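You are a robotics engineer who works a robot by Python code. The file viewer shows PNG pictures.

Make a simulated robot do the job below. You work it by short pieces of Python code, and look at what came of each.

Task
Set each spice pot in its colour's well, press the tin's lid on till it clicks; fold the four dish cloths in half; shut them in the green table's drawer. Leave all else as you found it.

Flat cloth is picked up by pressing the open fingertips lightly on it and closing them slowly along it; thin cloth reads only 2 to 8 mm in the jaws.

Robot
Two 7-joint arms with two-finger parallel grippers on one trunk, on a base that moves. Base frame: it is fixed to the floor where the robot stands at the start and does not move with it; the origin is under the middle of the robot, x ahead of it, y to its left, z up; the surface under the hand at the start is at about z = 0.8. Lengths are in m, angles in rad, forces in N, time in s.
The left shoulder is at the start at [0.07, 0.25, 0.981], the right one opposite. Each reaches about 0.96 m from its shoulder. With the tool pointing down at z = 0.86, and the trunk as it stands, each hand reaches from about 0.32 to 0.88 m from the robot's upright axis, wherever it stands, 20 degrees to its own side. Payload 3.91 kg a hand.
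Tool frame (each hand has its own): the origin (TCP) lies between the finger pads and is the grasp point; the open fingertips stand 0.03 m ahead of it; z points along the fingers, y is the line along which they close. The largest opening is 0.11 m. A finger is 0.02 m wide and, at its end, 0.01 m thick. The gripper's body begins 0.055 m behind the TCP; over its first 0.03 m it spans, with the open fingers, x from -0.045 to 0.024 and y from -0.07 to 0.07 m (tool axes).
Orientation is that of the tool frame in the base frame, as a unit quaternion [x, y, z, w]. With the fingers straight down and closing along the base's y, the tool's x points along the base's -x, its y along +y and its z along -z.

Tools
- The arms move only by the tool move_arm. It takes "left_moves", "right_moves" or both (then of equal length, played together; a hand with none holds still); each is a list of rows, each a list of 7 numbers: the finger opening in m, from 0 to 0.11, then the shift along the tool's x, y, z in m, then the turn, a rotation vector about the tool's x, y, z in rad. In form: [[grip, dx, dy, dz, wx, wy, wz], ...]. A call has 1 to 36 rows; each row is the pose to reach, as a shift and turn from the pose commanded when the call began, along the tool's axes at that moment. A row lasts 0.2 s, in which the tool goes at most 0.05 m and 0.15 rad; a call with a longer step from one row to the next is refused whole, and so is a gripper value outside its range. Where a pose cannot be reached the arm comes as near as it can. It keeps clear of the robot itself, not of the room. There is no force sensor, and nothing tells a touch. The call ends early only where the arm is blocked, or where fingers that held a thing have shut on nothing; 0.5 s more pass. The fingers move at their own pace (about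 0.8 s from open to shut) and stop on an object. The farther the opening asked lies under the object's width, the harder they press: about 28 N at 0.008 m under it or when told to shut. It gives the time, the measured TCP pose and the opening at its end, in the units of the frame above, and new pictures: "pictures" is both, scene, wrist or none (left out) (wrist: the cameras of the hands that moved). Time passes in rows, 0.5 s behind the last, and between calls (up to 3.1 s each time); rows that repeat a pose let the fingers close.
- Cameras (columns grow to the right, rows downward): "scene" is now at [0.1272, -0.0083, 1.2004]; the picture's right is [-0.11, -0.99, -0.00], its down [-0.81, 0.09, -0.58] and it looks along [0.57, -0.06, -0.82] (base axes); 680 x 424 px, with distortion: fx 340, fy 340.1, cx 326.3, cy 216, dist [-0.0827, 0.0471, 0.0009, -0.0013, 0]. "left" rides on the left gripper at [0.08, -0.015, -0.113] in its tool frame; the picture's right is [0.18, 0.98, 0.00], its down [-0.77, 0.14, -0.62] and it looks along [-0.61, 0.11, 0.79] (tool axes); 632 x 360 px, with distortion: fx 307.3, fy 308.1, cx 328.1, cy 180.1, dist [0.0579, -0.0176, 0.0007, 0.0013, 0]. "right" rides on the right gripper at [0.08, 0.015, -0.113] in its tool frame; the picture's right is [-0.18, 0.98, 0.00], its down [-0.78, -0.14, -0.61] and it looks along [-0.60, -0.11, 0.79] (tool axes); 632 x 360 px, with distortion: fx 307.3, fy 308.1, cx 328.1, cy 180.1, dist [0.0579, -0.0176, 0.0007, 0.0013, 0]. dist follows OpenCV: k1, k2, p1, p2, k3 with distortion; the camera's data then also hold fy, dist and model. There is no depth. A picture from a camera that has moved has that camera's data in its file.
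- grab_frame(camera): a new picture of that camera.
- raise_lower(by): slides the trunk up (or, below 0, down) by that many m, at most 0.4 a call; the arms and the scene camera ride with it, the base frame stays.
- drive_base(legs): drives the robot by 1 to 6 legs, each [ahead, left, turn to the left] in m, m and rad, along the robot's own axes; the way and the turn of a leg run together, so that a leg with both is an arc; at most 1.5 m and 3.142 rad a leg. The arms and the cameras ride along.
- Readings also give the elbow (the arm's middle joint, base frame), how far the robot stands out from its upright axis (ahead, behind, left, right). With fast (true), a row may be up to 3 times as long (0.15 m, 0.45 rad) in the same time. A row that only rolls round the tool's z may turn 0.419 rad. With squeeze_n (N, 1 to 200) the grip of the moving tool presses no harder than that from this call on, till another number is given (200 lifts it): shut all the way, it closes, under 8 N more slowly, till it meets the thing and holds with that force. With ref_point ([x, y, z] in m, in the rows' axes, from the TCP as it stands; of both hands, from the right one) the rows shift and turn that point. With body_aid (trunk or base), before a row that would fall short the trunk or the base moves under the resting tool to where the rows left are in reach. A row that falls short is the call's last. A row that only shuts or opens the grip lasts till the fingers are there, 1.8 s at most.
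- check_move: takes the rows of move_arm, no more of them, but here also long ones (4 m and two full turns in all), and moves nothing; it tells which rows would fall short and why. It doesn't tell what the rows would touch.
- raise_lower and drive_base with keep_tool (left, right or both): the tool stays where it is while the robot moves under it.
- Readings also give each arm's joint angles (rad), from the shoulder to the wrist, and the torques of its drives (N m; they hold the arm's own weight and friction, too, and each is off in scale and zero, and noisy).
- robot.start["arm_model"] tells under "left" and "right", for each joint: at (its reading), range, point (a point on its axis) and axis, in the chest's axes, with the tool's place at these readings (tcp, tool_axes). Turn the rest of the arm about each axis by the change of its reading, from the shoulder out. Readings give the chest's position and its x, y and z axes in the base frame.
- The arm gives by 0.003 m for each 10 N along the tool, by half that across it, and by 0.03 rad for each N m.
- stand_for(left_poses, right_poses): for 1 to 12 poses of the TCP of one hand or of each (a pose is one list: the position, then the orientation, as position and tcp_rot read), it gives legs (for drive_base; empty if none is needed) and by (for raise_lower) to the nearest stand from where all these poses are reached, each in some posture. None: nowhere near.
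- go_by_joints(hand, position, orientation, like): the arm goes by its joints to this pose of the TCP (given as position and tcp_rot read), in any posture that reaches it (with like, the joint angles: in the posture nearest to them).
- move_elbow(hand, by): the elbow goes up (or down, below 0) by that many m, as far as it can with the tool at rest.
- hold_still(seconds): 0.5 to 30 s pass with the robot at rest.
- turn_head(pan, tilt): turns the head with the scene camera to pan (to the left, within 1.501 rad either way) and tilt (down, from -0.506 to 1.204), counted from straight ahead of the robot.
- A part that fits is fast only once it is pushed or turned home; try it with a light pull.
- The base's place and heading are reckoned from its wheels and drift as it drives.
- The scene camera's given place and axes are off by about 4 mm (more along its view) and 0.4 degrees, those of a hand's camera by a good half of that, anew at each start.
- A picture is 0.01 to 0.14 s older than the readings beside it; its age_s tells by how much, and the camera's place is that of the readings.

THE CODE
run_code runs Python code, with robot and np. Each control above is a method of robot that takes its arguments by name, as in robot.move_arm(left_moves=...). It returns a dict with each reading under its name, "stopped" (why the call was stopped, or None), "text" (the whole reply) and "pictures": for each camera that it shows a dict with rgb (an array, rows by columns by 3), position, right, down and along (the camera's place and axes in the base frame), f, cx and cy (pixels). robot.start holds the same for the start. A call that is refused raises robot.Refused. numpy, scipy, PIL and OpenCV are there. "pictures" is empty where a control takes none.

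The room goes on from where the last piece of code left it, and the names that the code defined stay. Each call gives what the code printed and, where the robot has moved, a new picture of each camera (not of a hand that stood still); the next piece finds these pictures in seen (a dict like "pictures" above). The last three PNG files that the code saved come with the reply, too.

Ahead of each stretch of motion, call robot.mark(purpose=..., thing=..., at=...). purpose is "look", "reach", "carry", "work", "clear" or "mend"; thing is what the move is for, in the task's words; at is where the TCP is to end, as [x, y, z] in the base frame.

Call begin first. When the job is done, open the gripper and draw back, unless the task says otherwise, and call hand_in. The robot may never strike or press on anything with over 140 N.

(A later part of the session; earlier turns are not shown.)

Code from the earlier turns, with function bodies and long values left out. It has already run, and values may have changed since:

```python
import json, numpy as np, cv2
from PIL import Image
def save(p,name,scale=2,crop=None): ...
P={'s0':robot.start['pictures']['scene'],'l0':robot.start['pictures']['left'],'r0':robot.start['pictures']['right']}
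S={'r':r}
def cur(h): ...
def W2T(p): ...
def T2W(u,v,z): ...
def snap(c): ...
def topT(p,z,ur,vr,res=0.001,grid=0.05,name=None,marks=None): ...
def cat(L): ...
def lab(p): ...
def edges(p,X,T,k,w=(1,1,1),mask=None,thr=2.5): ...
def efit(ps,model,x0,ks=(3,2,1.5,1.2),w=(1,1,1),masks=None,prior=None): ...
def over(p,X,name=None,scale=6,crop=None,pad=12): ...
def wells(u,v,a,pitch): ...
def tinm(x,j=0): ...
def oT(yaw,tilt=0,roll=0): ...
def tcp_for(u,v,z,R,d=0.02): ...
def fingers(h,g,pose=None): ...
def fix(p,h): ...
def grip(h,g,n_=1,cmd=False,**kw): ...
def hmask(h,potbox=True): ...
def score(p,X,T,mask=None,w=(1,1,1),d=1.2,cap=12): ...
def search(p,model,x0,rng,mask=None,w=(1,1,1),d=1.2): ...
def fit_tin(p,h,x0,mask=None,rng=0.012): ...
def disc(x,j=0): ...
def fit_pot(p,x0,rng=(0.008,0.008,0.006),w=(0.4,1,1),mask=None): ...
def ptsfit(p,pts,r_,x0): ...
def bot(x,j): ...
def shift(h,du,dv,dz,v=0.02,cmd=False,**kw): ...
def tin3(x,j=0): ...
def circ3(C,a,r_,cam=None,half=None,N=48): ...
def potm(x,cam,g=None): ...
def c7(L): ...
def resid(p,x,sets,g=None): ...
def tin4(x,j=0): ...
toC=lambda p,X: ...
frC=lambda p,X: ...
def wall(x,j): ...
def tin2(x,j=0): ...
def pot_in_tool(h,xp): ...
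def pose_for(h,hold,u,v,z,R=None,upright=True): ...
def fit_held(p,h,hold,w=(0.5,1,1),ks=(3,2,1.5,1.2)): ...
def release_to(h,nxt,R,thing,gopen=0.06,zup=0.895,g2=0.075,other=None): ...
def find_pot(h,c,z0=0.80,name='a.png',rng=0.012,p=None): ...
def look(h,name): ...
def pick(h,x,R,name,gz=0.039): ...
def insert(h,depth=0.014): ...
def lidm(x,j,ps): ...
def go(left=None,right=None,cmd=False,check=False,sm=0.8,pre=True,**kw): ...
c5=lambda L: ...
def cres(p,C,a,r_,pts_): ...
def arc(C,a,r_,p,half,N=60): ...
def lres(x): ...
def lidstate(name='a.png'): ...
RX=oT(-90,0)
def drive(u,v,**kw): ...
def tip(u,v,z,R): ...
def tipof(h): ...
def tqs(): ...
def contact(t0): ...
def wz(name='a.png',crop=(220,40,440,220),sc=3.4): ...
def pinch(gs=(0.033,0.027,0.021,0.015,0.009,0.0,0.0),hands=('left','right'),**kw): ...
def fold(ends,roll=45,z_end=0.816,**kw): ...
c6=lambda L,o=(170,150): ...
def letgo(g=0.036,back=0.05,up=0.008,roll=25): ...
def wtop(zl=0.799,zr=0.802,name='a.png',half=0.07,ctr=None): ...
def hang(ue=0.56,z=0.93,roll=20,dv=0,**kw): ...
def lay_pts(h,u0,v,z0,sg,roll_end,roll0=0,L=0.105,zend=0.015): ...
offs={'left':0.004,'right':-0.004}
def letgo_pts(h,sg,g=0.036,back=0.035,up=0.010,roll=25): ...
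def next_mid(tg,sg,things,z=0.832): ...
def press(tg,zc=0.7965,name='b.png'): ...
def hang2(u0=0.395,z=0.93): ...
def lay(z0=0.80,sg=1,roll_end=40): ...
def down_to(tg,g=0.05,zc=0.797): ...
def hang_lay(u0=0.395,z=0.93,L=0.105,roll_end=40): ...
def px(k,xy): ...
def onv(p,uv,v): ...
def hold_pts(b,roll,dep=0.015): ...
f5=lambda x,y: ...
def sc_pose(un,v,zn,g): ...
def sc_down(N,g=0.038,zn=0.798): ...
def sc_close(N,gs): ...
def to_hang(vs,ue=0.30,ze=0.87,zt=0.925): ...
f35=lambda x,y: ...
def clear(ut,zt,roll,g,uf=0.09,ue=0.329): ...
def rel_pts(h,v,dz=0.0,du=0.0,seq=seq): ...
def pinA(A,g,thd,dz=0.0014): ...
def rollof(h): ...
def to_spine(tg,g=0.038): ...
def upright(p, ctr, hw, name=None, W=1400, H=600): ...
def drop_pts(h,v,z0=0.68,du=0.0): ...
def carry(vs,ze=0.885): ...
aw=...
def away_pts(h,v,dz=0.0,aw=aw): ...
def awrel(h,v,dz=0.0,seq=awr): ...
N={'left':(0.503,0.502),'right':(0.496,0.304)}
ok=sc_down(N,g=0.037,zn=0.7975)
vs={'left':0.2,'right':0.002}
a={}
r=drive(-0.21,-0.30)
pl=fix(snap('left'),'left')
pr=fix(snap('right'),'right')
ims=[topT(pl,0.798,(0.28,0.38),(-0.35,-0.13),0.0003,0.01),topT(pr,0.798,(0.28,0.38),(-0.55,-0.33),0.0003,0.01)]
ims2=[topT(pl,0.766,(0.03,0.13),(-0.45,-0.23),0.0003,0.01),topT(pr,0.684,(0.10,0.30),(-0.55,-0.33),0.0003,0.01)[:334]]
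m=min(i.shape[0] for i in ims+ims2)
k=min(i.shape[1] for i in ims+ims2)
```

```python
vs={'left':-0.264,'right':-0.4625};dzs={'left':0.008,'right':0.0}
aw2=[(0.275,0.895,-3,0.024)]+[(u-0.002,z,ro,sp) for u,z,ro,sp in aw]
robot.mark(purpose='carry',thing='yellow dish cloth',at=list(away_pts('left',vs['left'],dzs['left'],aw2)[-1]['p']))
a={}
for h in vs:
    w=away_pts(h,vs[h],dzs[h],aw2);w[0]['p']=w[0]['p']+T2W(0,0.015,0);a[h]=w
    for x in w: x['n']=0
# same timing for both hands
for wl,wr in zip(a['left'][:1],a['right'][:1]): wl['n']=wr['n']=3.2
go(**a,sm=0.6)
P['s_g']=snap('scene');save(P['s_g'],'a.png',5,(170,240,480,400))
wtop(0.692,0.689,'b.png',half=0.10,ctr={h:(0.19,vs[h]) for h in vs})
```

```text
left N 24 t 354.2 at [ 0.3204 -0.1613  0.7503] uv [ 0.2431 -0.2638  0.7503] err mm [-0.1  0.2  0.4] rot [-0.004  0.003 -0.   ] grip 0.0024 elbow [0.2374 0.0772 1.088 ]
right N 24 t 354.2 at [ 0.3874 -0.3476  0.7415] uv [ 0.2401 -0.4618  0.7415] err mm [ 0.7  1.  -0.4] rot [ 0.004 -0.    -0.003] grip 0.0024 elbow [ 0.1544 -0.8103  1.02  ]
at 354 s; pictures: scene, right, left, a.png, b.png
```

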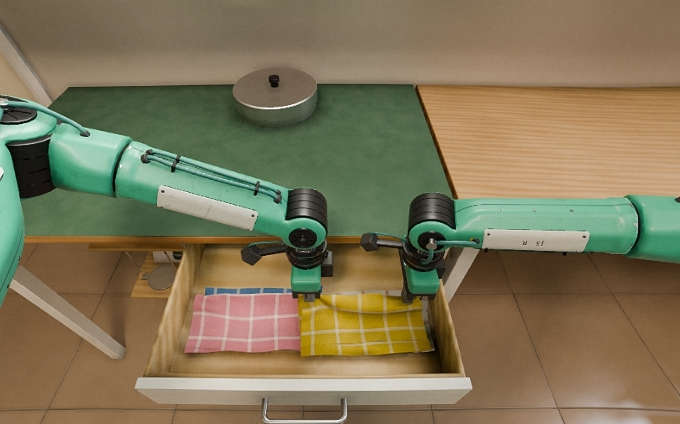

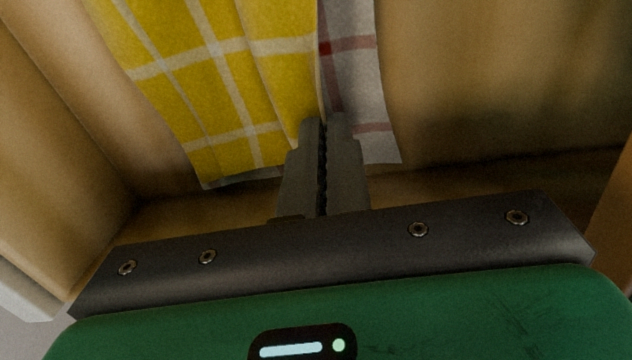

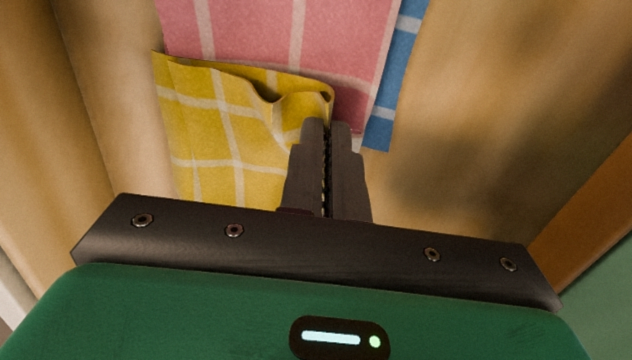

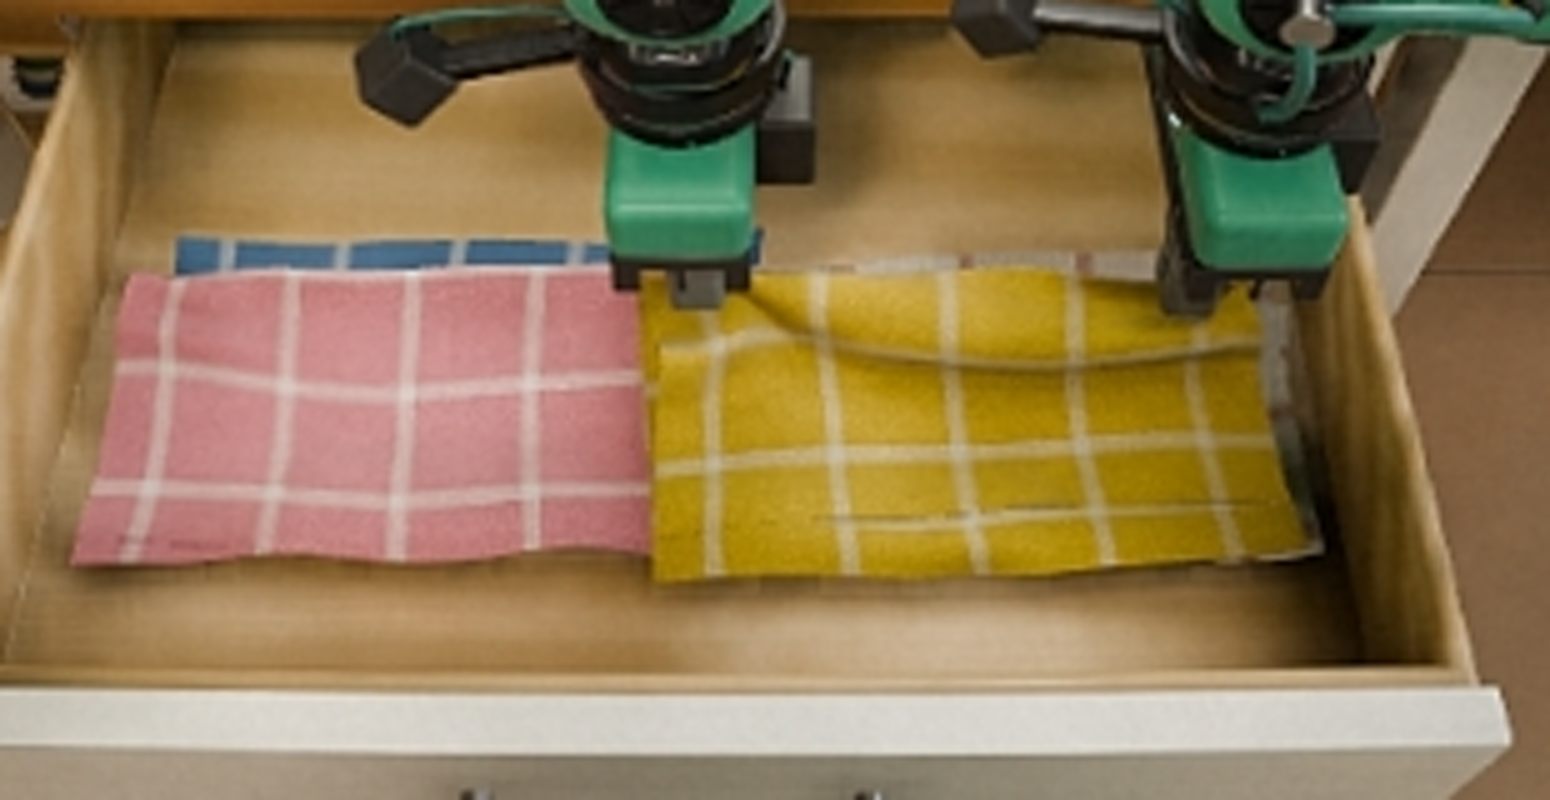

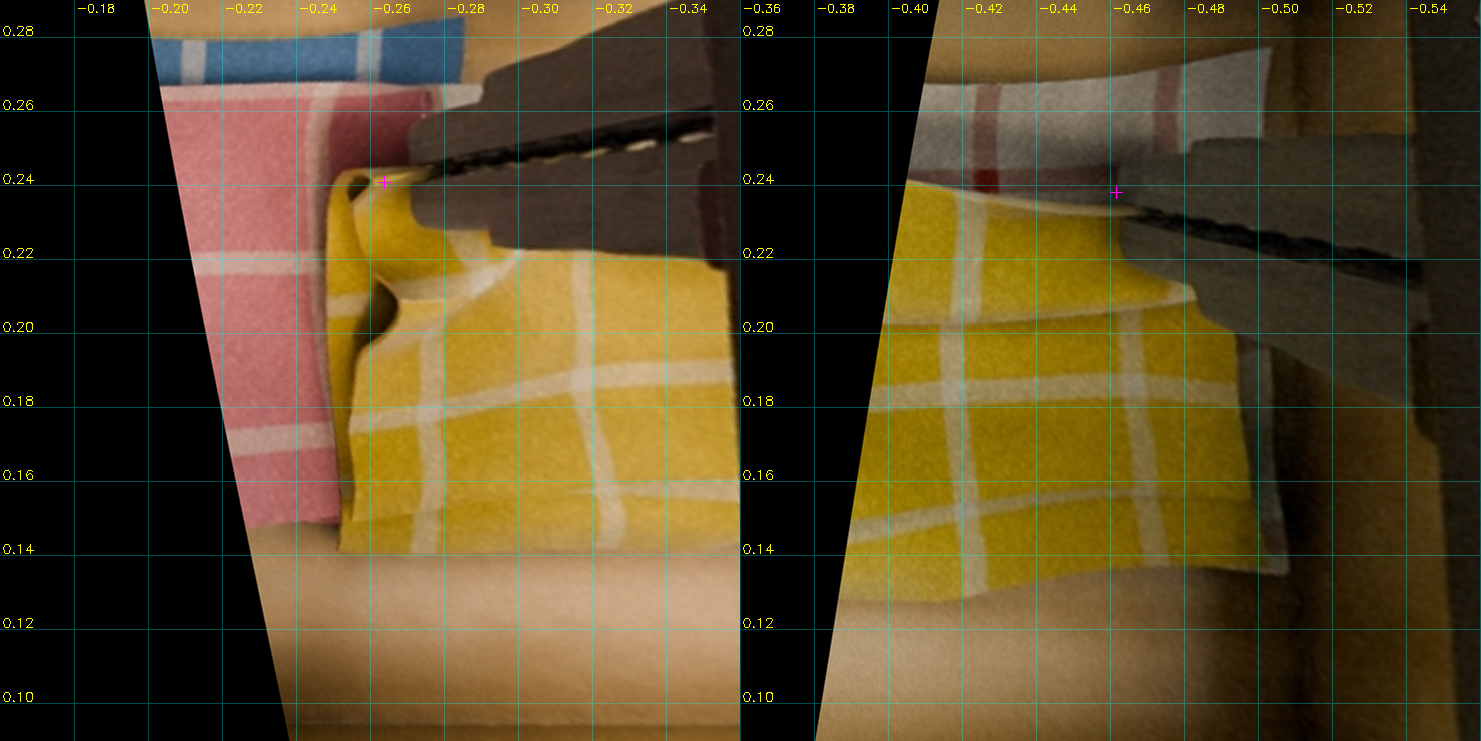

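```python
awr2=[(0.252,0.715,3,0.026,3),(0.268,0.717,9,0.026,2),(0.245,0.77,2,0.036,0)]
robot.mark(purpose='clear',thing='yellow dish cloth',at=list(awrel('left',vs['left'],0.008,awr2)[-1]['p']))
go(**{h:awrel(h,vs[h],dzs[h],awr2) for h in vs},cmd=True,sm=0.2)
wtop(0.695,0.692,'b.png',half=0.10,ctr={h:(0.20,vs[h]) for h in vs})
P['s_g']=snap('scene');save(P['s_g'],'a.png',5,(170,240,480,400));wz('c.png',(150,0,420,220),2.75)
```

```text
left N 7 t 356.3 at [ 0.3229 -0.1602  0.8082] uv [ 0.2458 -0.2637  0.8082] err mm [-0.3  0.2  0.2] rot [ 0.001 -0.001  0.003] grip 0.0357 elbow [0.2345 0.0838 1.13  ]
right N 7 t 356.3 at [ 0.3899 -0.3469  0.7988] uv [ 0.2427 -0.462   0.7988] err mm [ 0.5  0.7 -1.2] rot [ 0.005  0.001 -0.004] grip 0.0353 elbow [ 0.1532 -0.8195  1.0491]
at 356 s; pictures: scene, right, left, b.png, a.png, c.png
```

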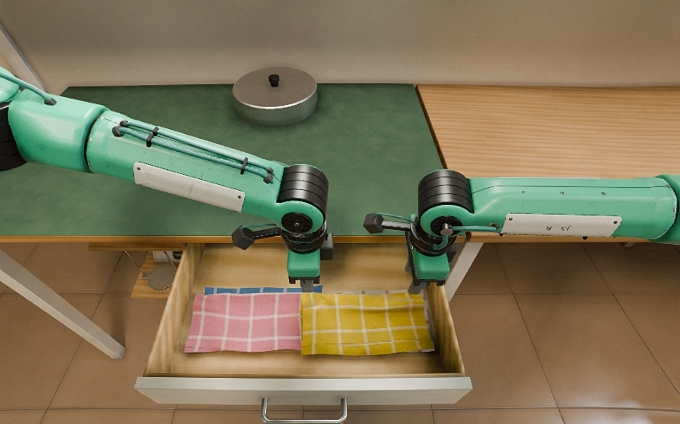

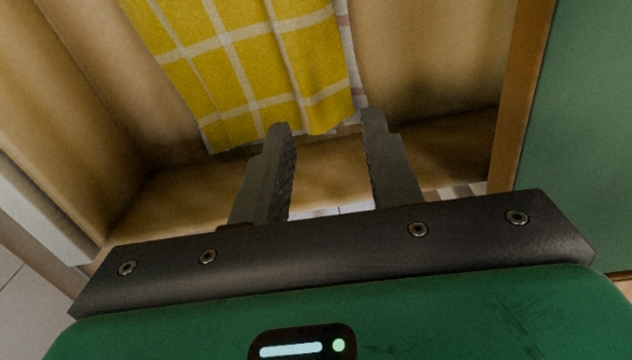

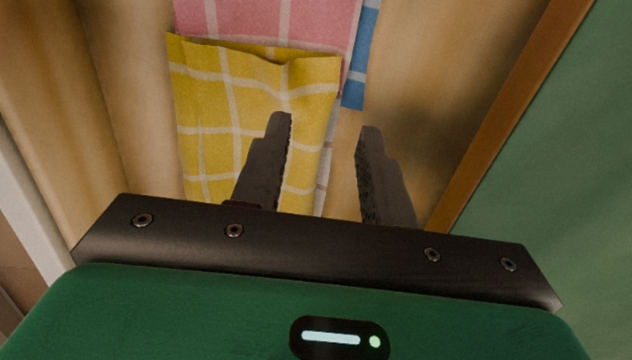

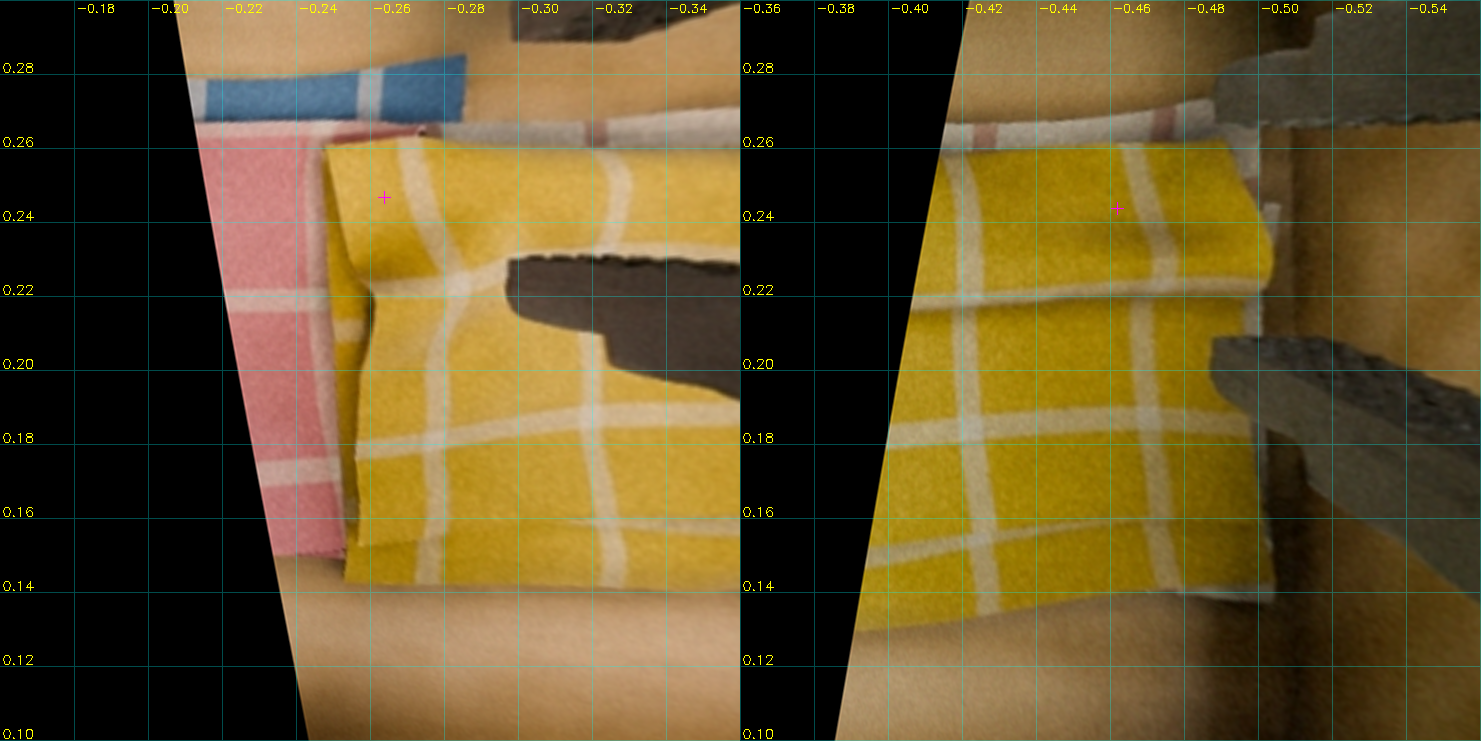

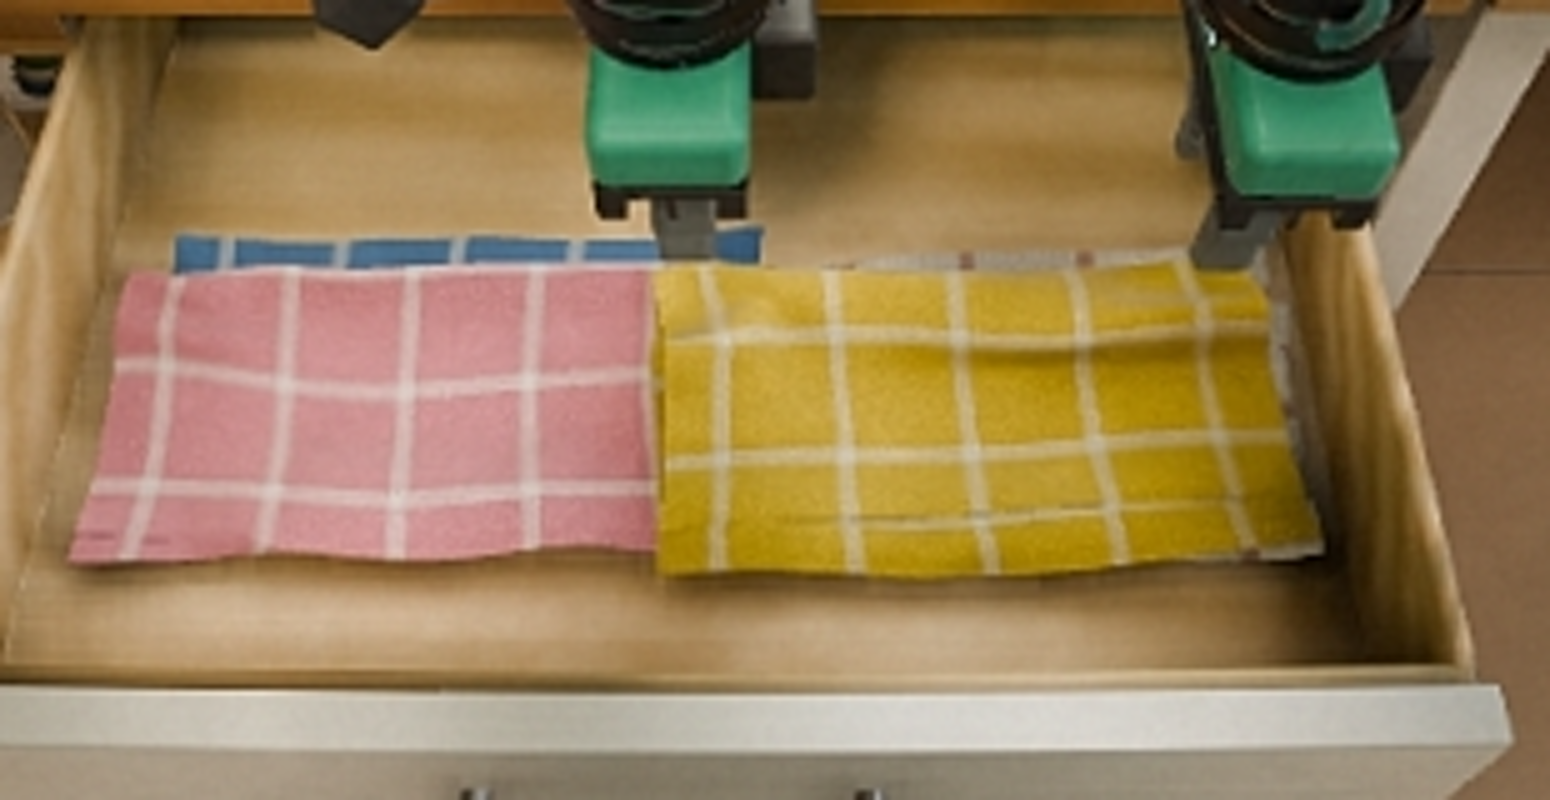

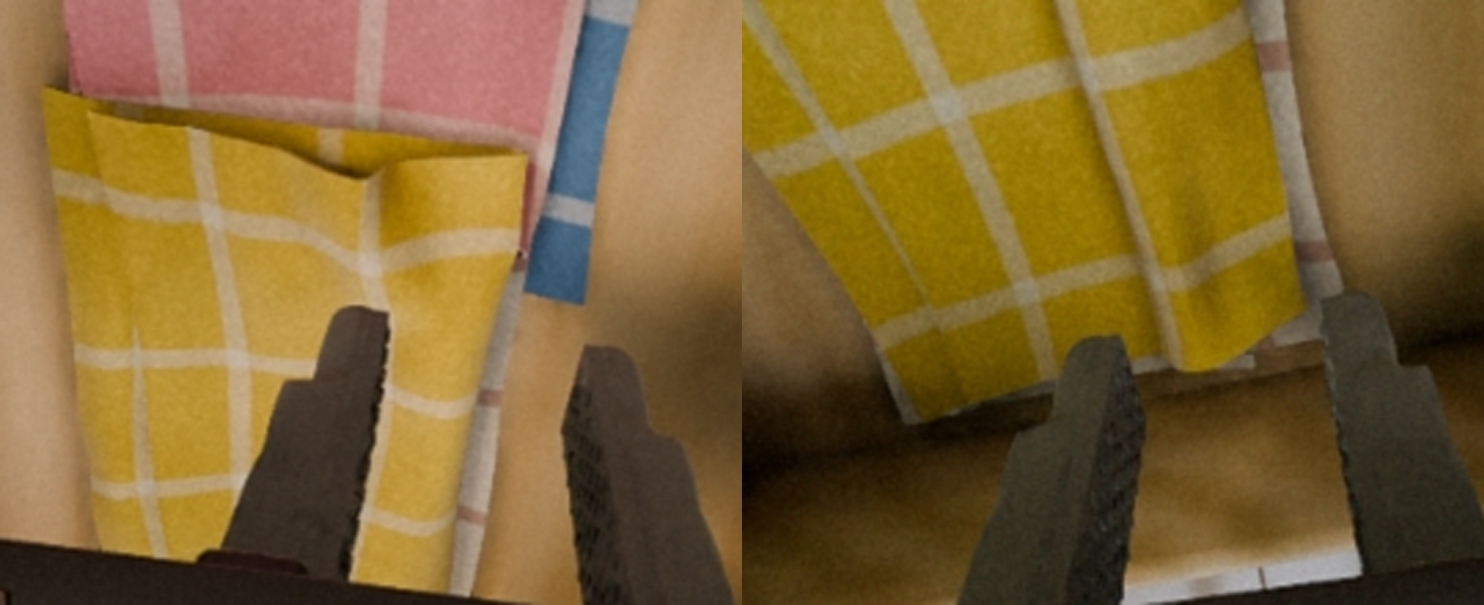

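```python
R3=oT(-90,0,3)
robot.mark(purpose='reach',thing="green table's drawer",at=list(hold_pts([0.019,-0.26,0.7225],3)['p']))
go(left=[dict(p=tip(0.25,-0.235,0.83,RX),R=RX,v=0.035),dict(p=tip(0.27,-0.07,0.89,RX),v=0.046),dict(p=tip(0.28,0.0,0.90,RX),g=0.05,v=0.03)],
   right=[dict(p=tip(0.225,-0.455,0.81,RX),R=RX,n=2),dict(p=tip(0.06,-0.305,0.818,RX),g=0.028,v=0.042),dict(p=tip(0.02,-0.265,0.80,R3),R=R3,v=0.03),dict(p=tip(0.017,-0.26,0.765,R3),v=0.02)])
P['s_f']=snap('scene');save(P['s_f'],'a.png',4.5,(130,230,480,424))
pr=fix(snap('right'),'right');topT(pr,0.7225,(-0.03,0.09),(-0.36,-0.17),0.0002,0.01,'b.png',marks=[tipof('right')])
topT(P['s_f'],0.695,(0.07,0.37),(-0.54,0.02),0.0004,0.05,'c.png')
```

```text
left N 12 t 359.9 at [0.2633 0.099  0.9292] uv [ 0.2813 -0.0001  0.9292] err mm [ 1.2  0.4 -0.8] rot [-0.003  0.002 -0.005] grip 0.0497 elbow [0.0554 0.2914 1.165 ]
right N 12 t 359.9 at [ 0.1051 -0.2382  0.7945] uv [ 0.0145 -0.26    0.7945] err mm [-0.9 -0.3 -0.5] rot [-0.007 -0.001  0.001] grip 0.0294 elbow [ 0.2445 -0.5397  0.993 ]
at 360 s; pictures: scene, right, left, a.png, b.png, c.png
```

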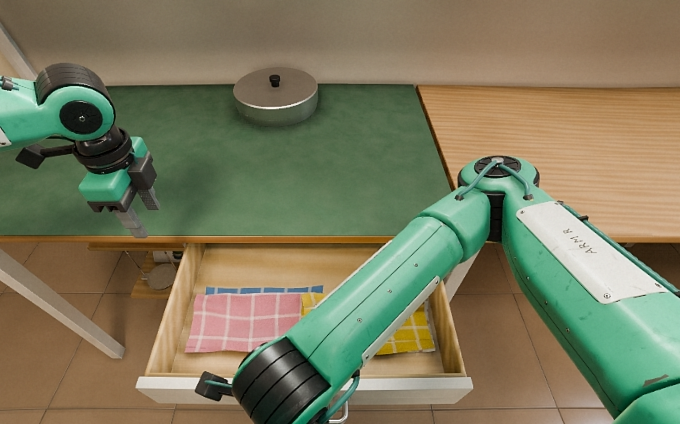

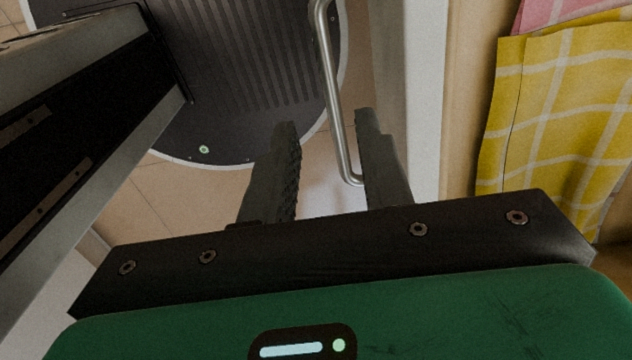

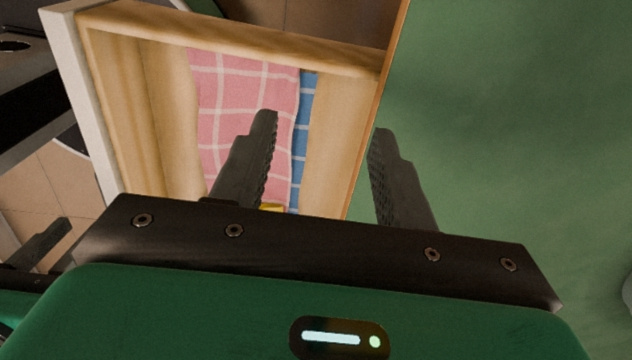

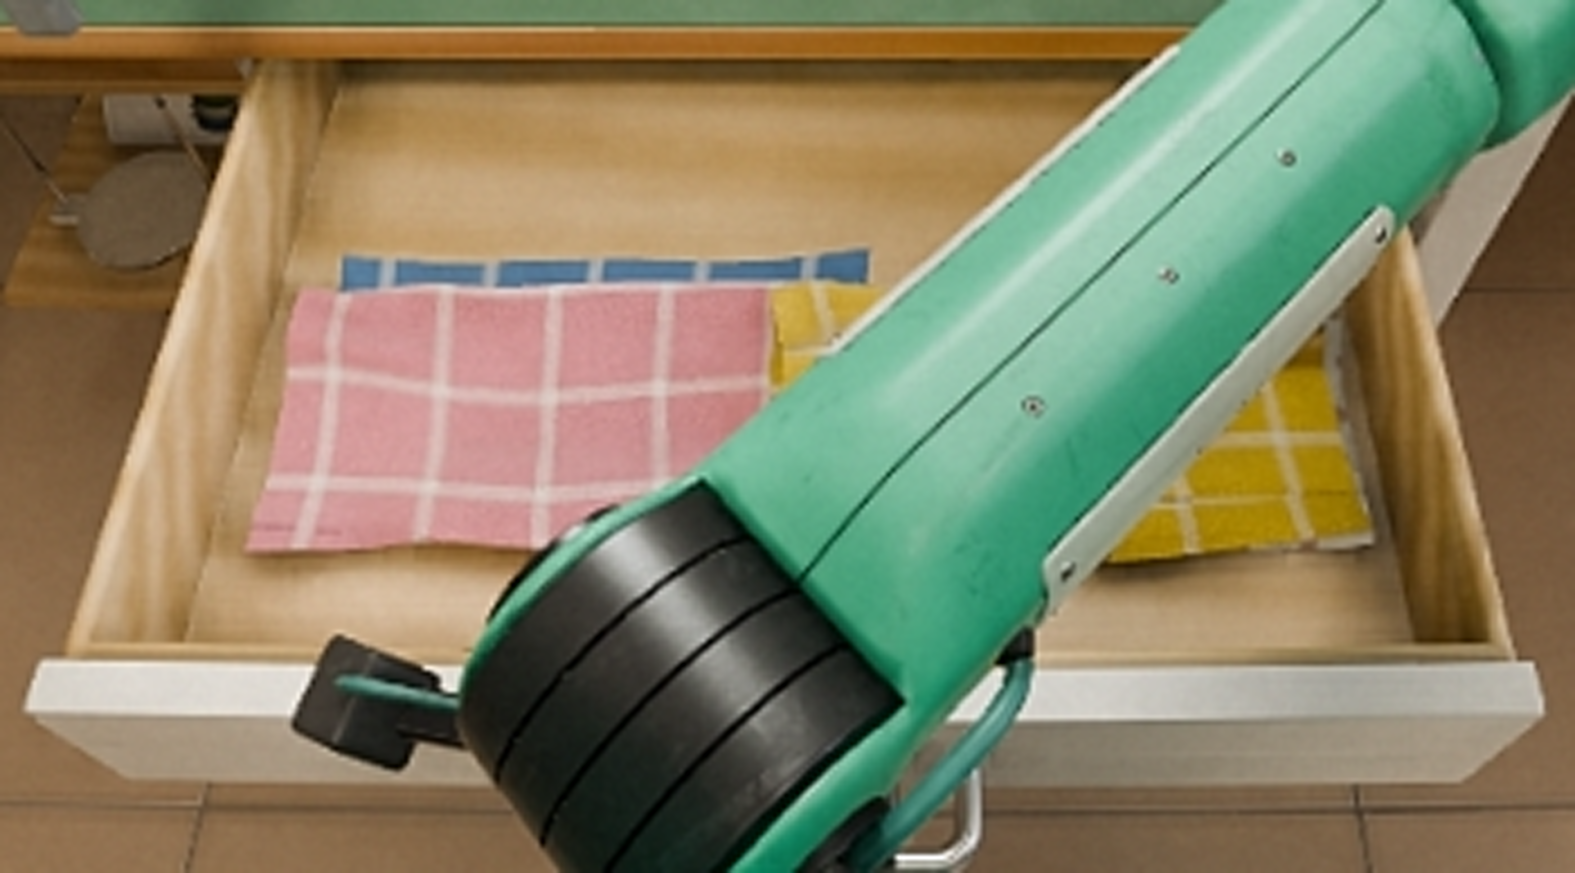

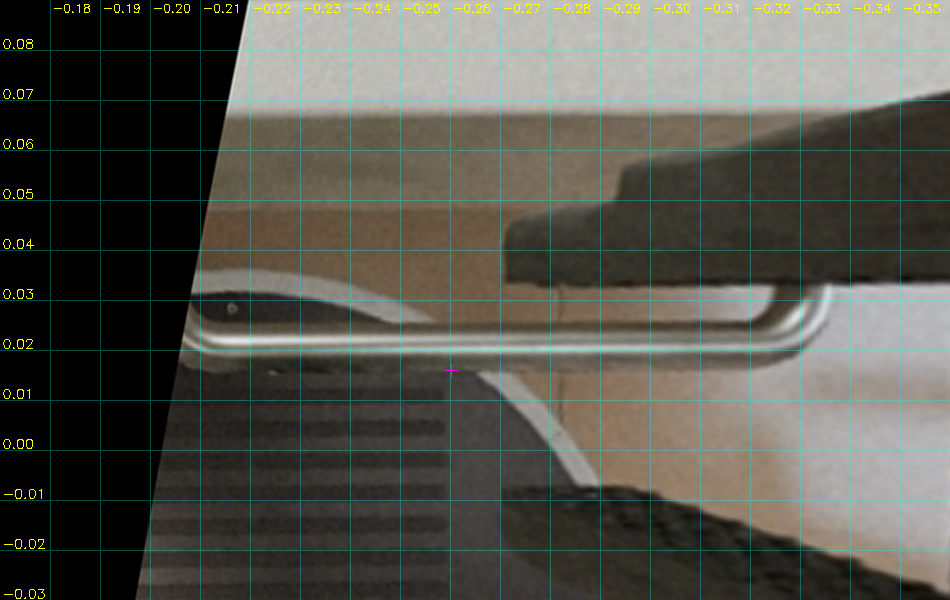

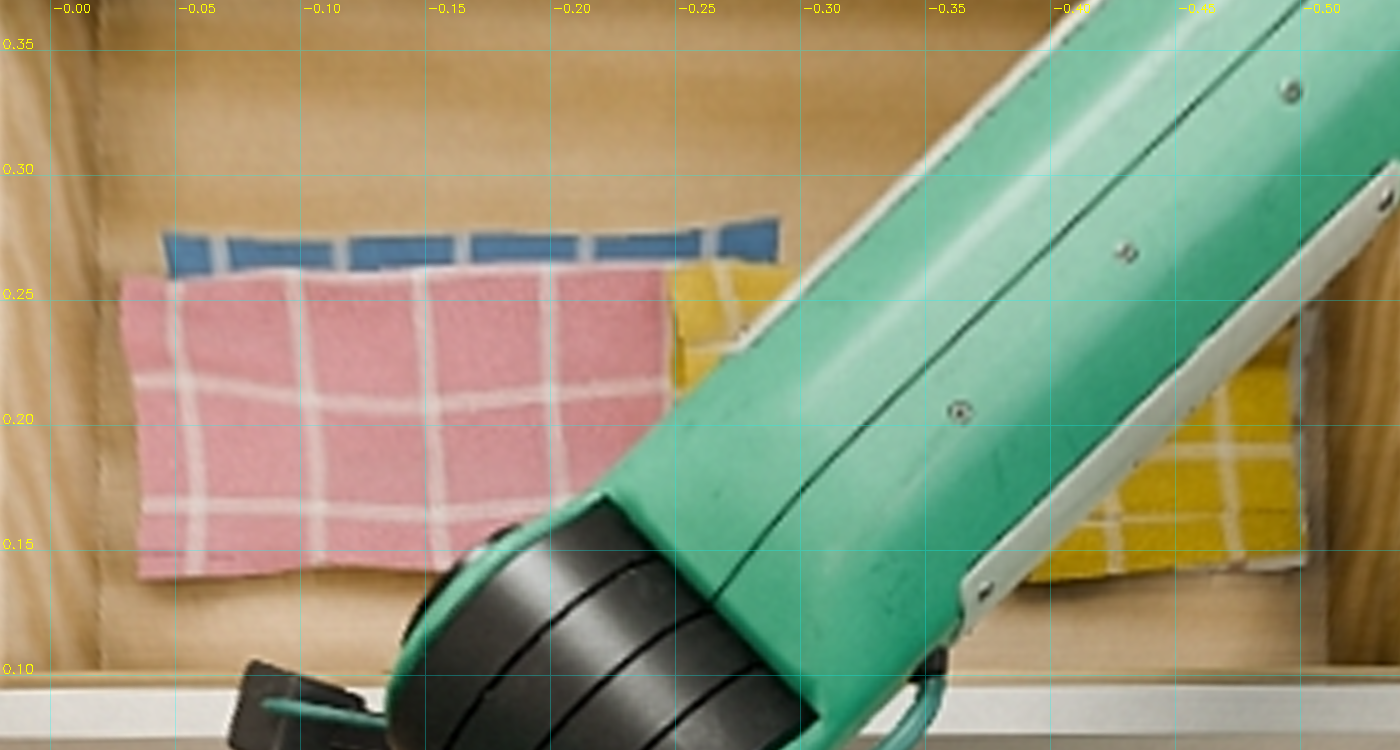

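```python
bar=np.array([0.0205,-0.264,0.7235])
go(right=[dict(**hold_pts(bar,3),g=0.026,v=0.018),dict(g=0.0,n=3),dict(g=0.0,n=1)],sm=0.3)
print(S['r']['right_grip_width'])
if 0.007<S['r']['right_grip_width']<0.013:
    robot.mark(purpose='work',thing="green table's drawer",at=list(hold_pts([0.318,-0.264,0.7225],46)['p']))
    r=go(right=[dict(**hold_pts([u,-0.264,z],r_),v=v_,w=0.07) for u,z,r_,v_ in ((0.04,0.7235,4,0.009),(0.11,0.7235,12,0.018),(0.19,0.723,29,0.02),(0.265,0.7225,43,0.018),(0.30,0.722,46,0.012),(0.313,0.7215,46,0.006))],cmd=True,sm=0.5)
    def barpos():
        p0,R0=cur('right');return W2T(p0+R0.apply([0,0,0.015]))
    print(r['stopped'],barpos(),r['right_joint torques'])
P['s_c']=snap('scene');save(P['s_c'],'a.png',4.5,(130,200,480,330));save(fix(snap('right'),'right'),'b.png',2.2)
```

```text
right N 8 t 362.5 at [ 0.1126 -0.24    0.739 ] uv [ 0.0208 -0.2643  0.739 ] err mm [1.2 0.1 0.5] rot [ 0.    -0.001  0.007] grip 0.0098 elbow [ 0.237  -0.554   0.9659]
0.0098
right N 20 t 366.9 at [ 0.3692 -0.1433  0.7319] uv [ 0.2951 -0.2642  0.7319] err mm [-6.6 -2.7 -0. ] rot [-0.011  0.019  0.006] grip 0.0098 elbow [ 0.255  -0.5779  1.0429]
None [ 0.3056 -0.2641  0.7213] [34.48, 2.18, 8.98, -7.97, -3.71, 1.01, 0.12]
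at 367 s; pictures: scene, right, a.png, b.png
```

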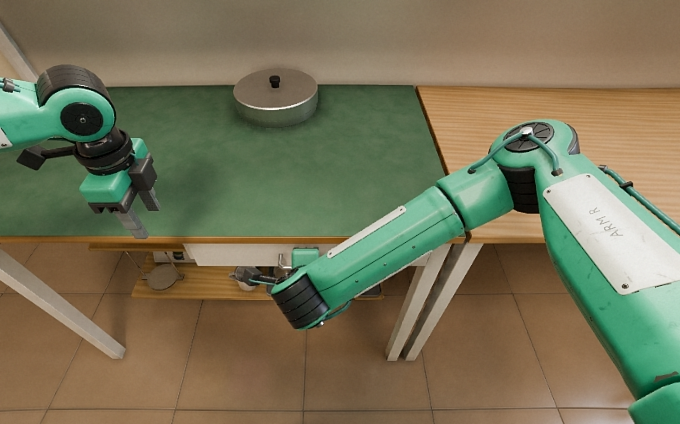

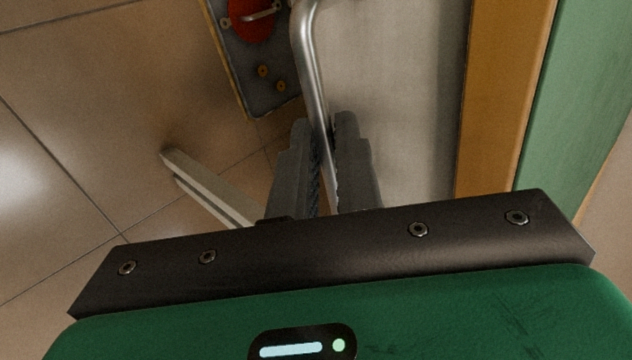

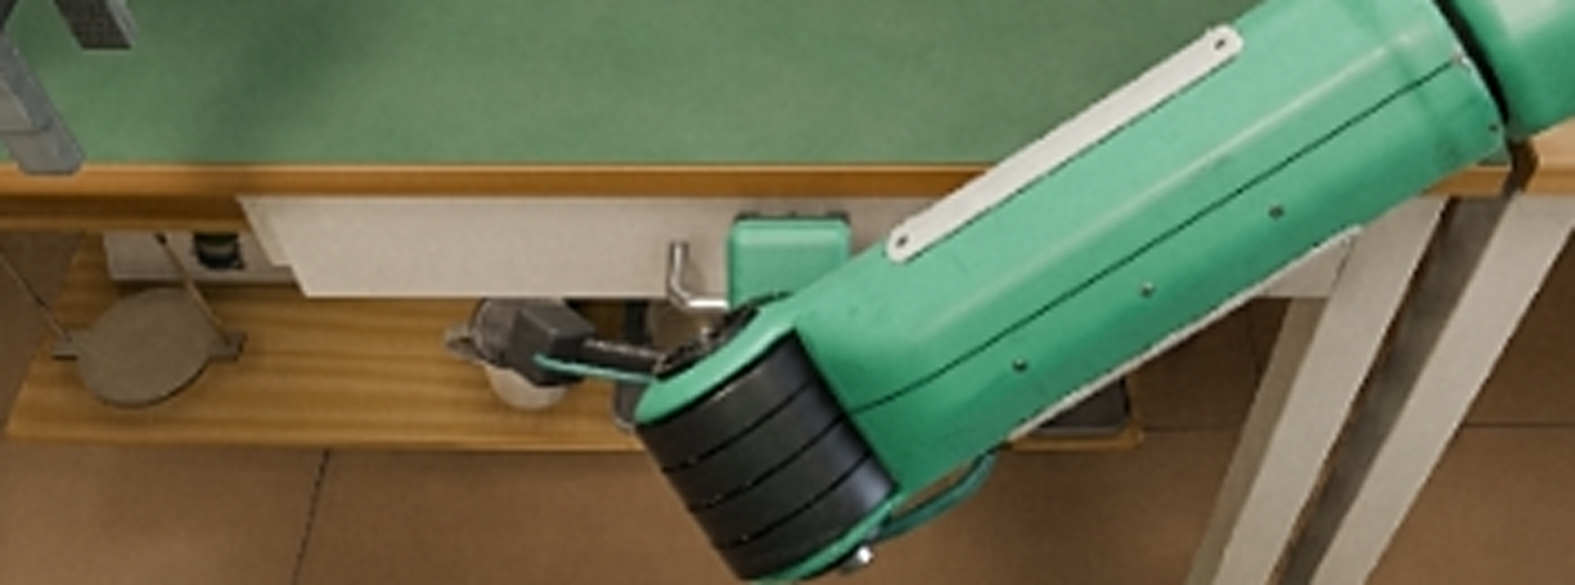

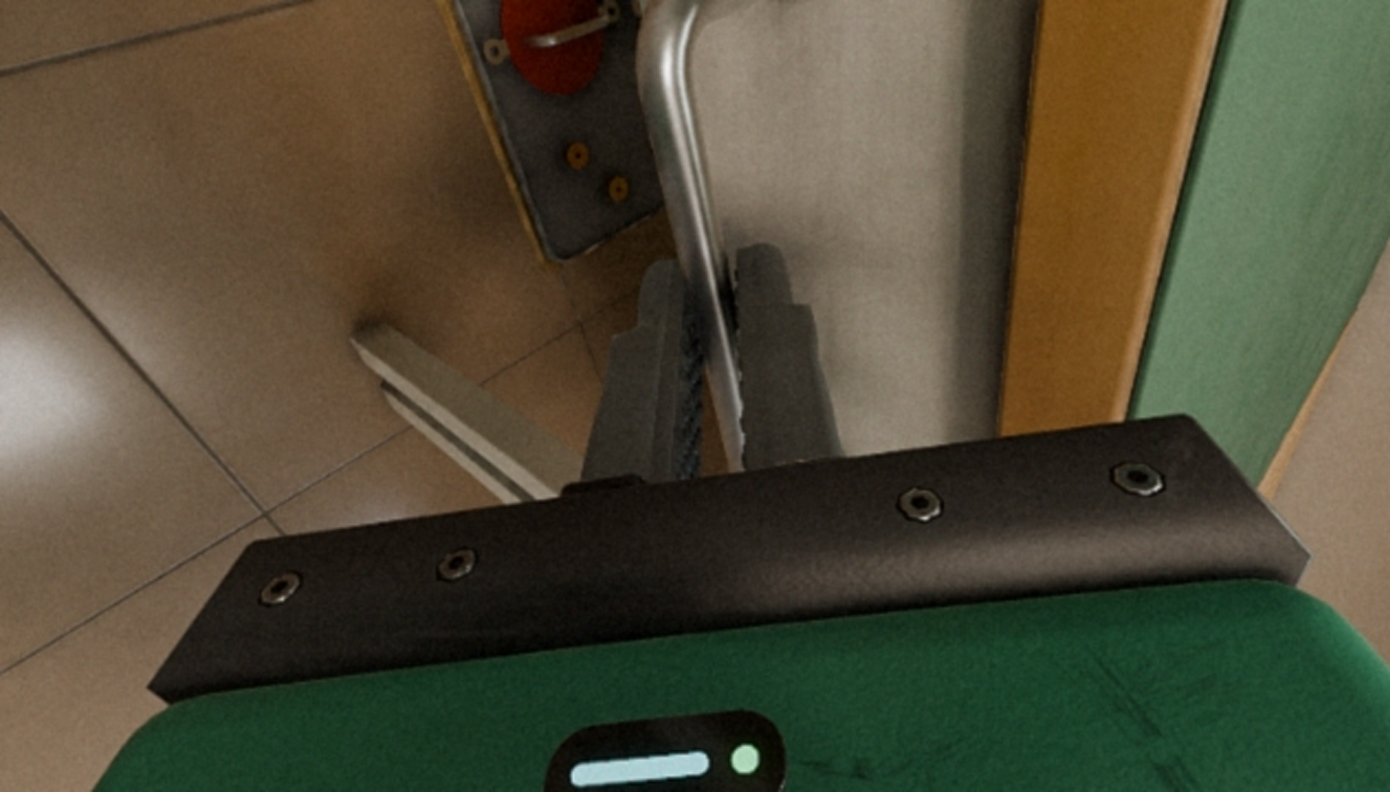

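```python
r=go(right=[dict(**hold_pts([0.327,-0.264,0.7215],46),v=0.005)],cmd=True,sm=0.2)
b1=barpos();print(b1,0.327-b1[0],r['right_joint torques'],r['stopped'])
if 0.327-b1[0]<0.0098:
    r=go(right=[dict(**hold_pts([0.331,-0.264,0.7215],46),n=2)],cmd=True,sm=0.2)
    b2=barpos();print(b2,0.331-b2[0],r['right_joint torques'],r['stopped'])
P['s_c']=snap('scene');save(P['s_c'],'a.png',4.5,(130,200,480,330))
im=[topT(P[k],0.68,(0.30,0.42),(-0.16,0.10),0.0002,0.01) for k in ('s_b1','s_c')];Image.fromarray(np.vstack(im)).save('b.png')
```

```text
right N 3 t 367.9 at [ 0.3789 -0.1395  0.7318] uv [ 0.3055 -0.264   0.7318] err mm [-10.   -3.8  -0.1] rot [-0.011  0.019  0.007] grip 0.0098 elbow [ 0.2552 -0.5799  1.0451]
[ 0.316  -0.264   0.7211] 0.010957873857749434 [38.21, 3.27, 9.9, -13.17, -4.75, 1.13, 0.12] None
at 368 s; pictures: scene, right, a.png, b.png
```

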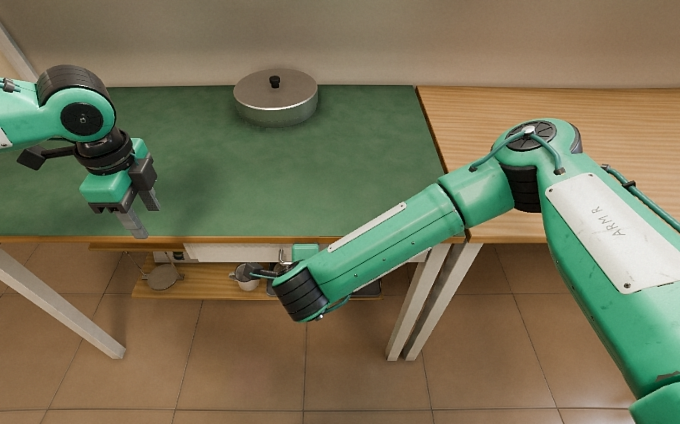

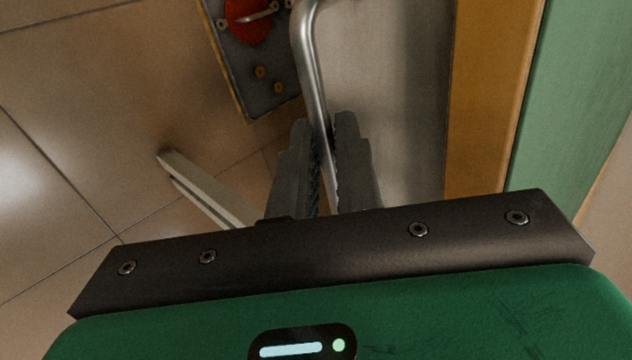

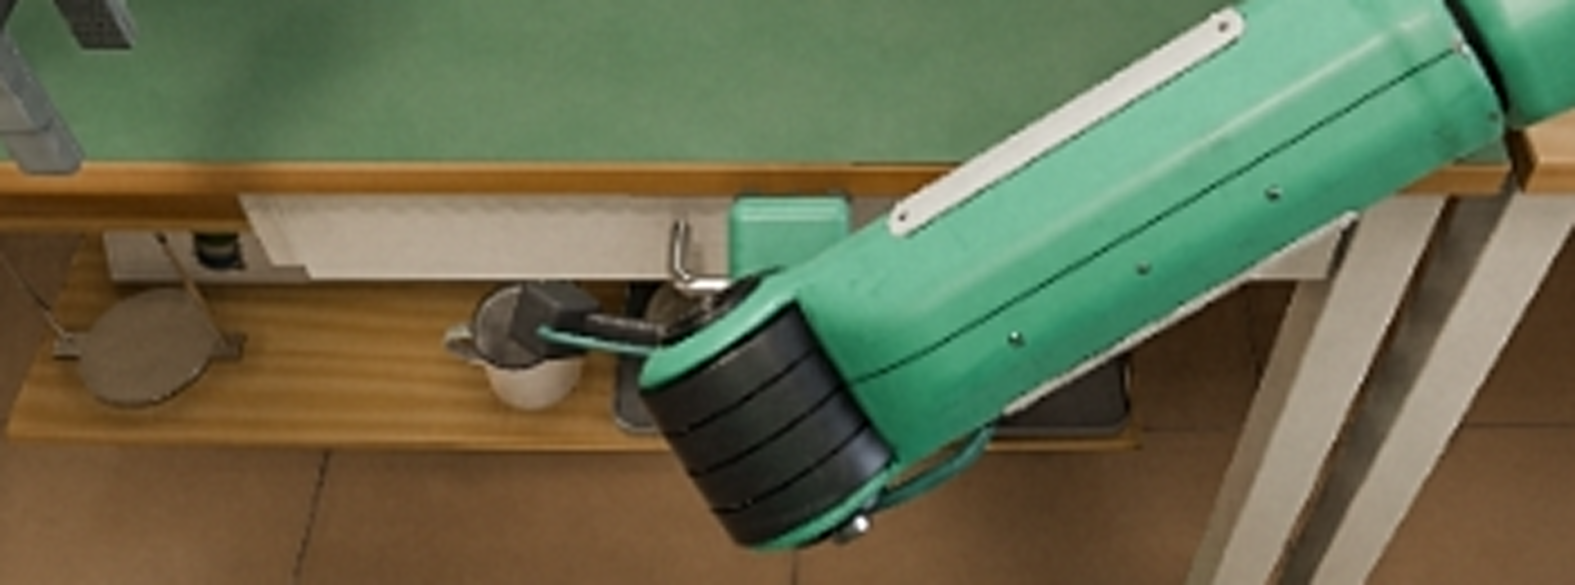

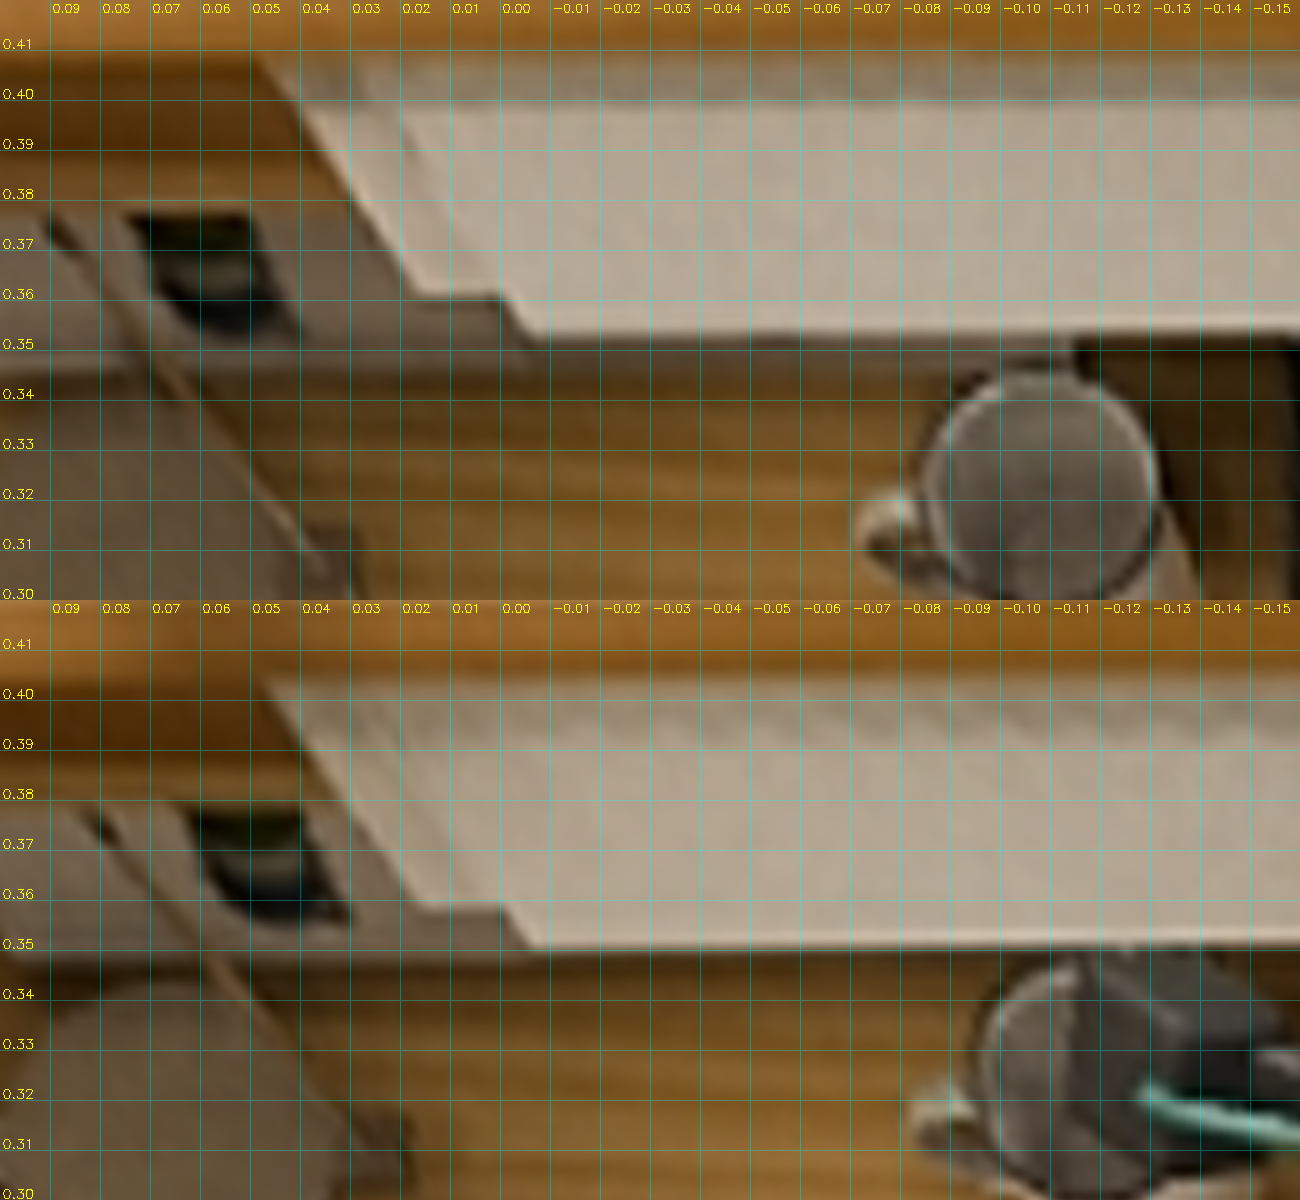

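```python
R46=oT(-90,0,46)
robot.mark(purpose='clear',thing="green table's drawer",at=list(tip(0.19,-0.36,0.85,oT(-90,0,15))))
b=np.array([0.3175,-0.264,0.7212]);d=np.array([np.sin(np.radians(46)),0,-np.cos(np.radians(46))])
go(right=[dict(**hold_pts(b,46),g=0.006,n=1),dict(g=0.028,n=2),dict(n=1),dict(p=tip(*(b-0.035*d),R46),v=0.02),dict(p=tip(0.235,-0.30,0.80,oT(-90,0,30)),R=oT(-90,0,30),g=0.05,v=0.035),dict(p=tip(0.20,-0.40,0.86,oT(-90,0,10)),R=oT(-90,0,10),g=0.06,v=0.035)],cmd=True,sm=0.3)
P['s_e']=snap('scene');save(P['s_e'],'a.png',2)
im=[topT(P[k],0.68,(0.30,0.42),(-0.30,0.06),0.00025,0.01) for k in ('s_b1','s_e')];Image.fromarray(np.vstack(im)).save('b.png')
save(P['s_e'],'c.png',9,(210,55,345,140))
```

```text
right N 13 t 371.2 at [ 0.3232 -0.3058  0.8903] uv [ 0.1948 -0.4     0.8903] err mm [-0.  -0.   0.8] rot [ 0.005 -0.     0.005] grip 0.0598 elbow [ 0.1961 -0.7641  1.1422]
at 371 s; pictures: scene, right, a.png, b.png, c.png
```

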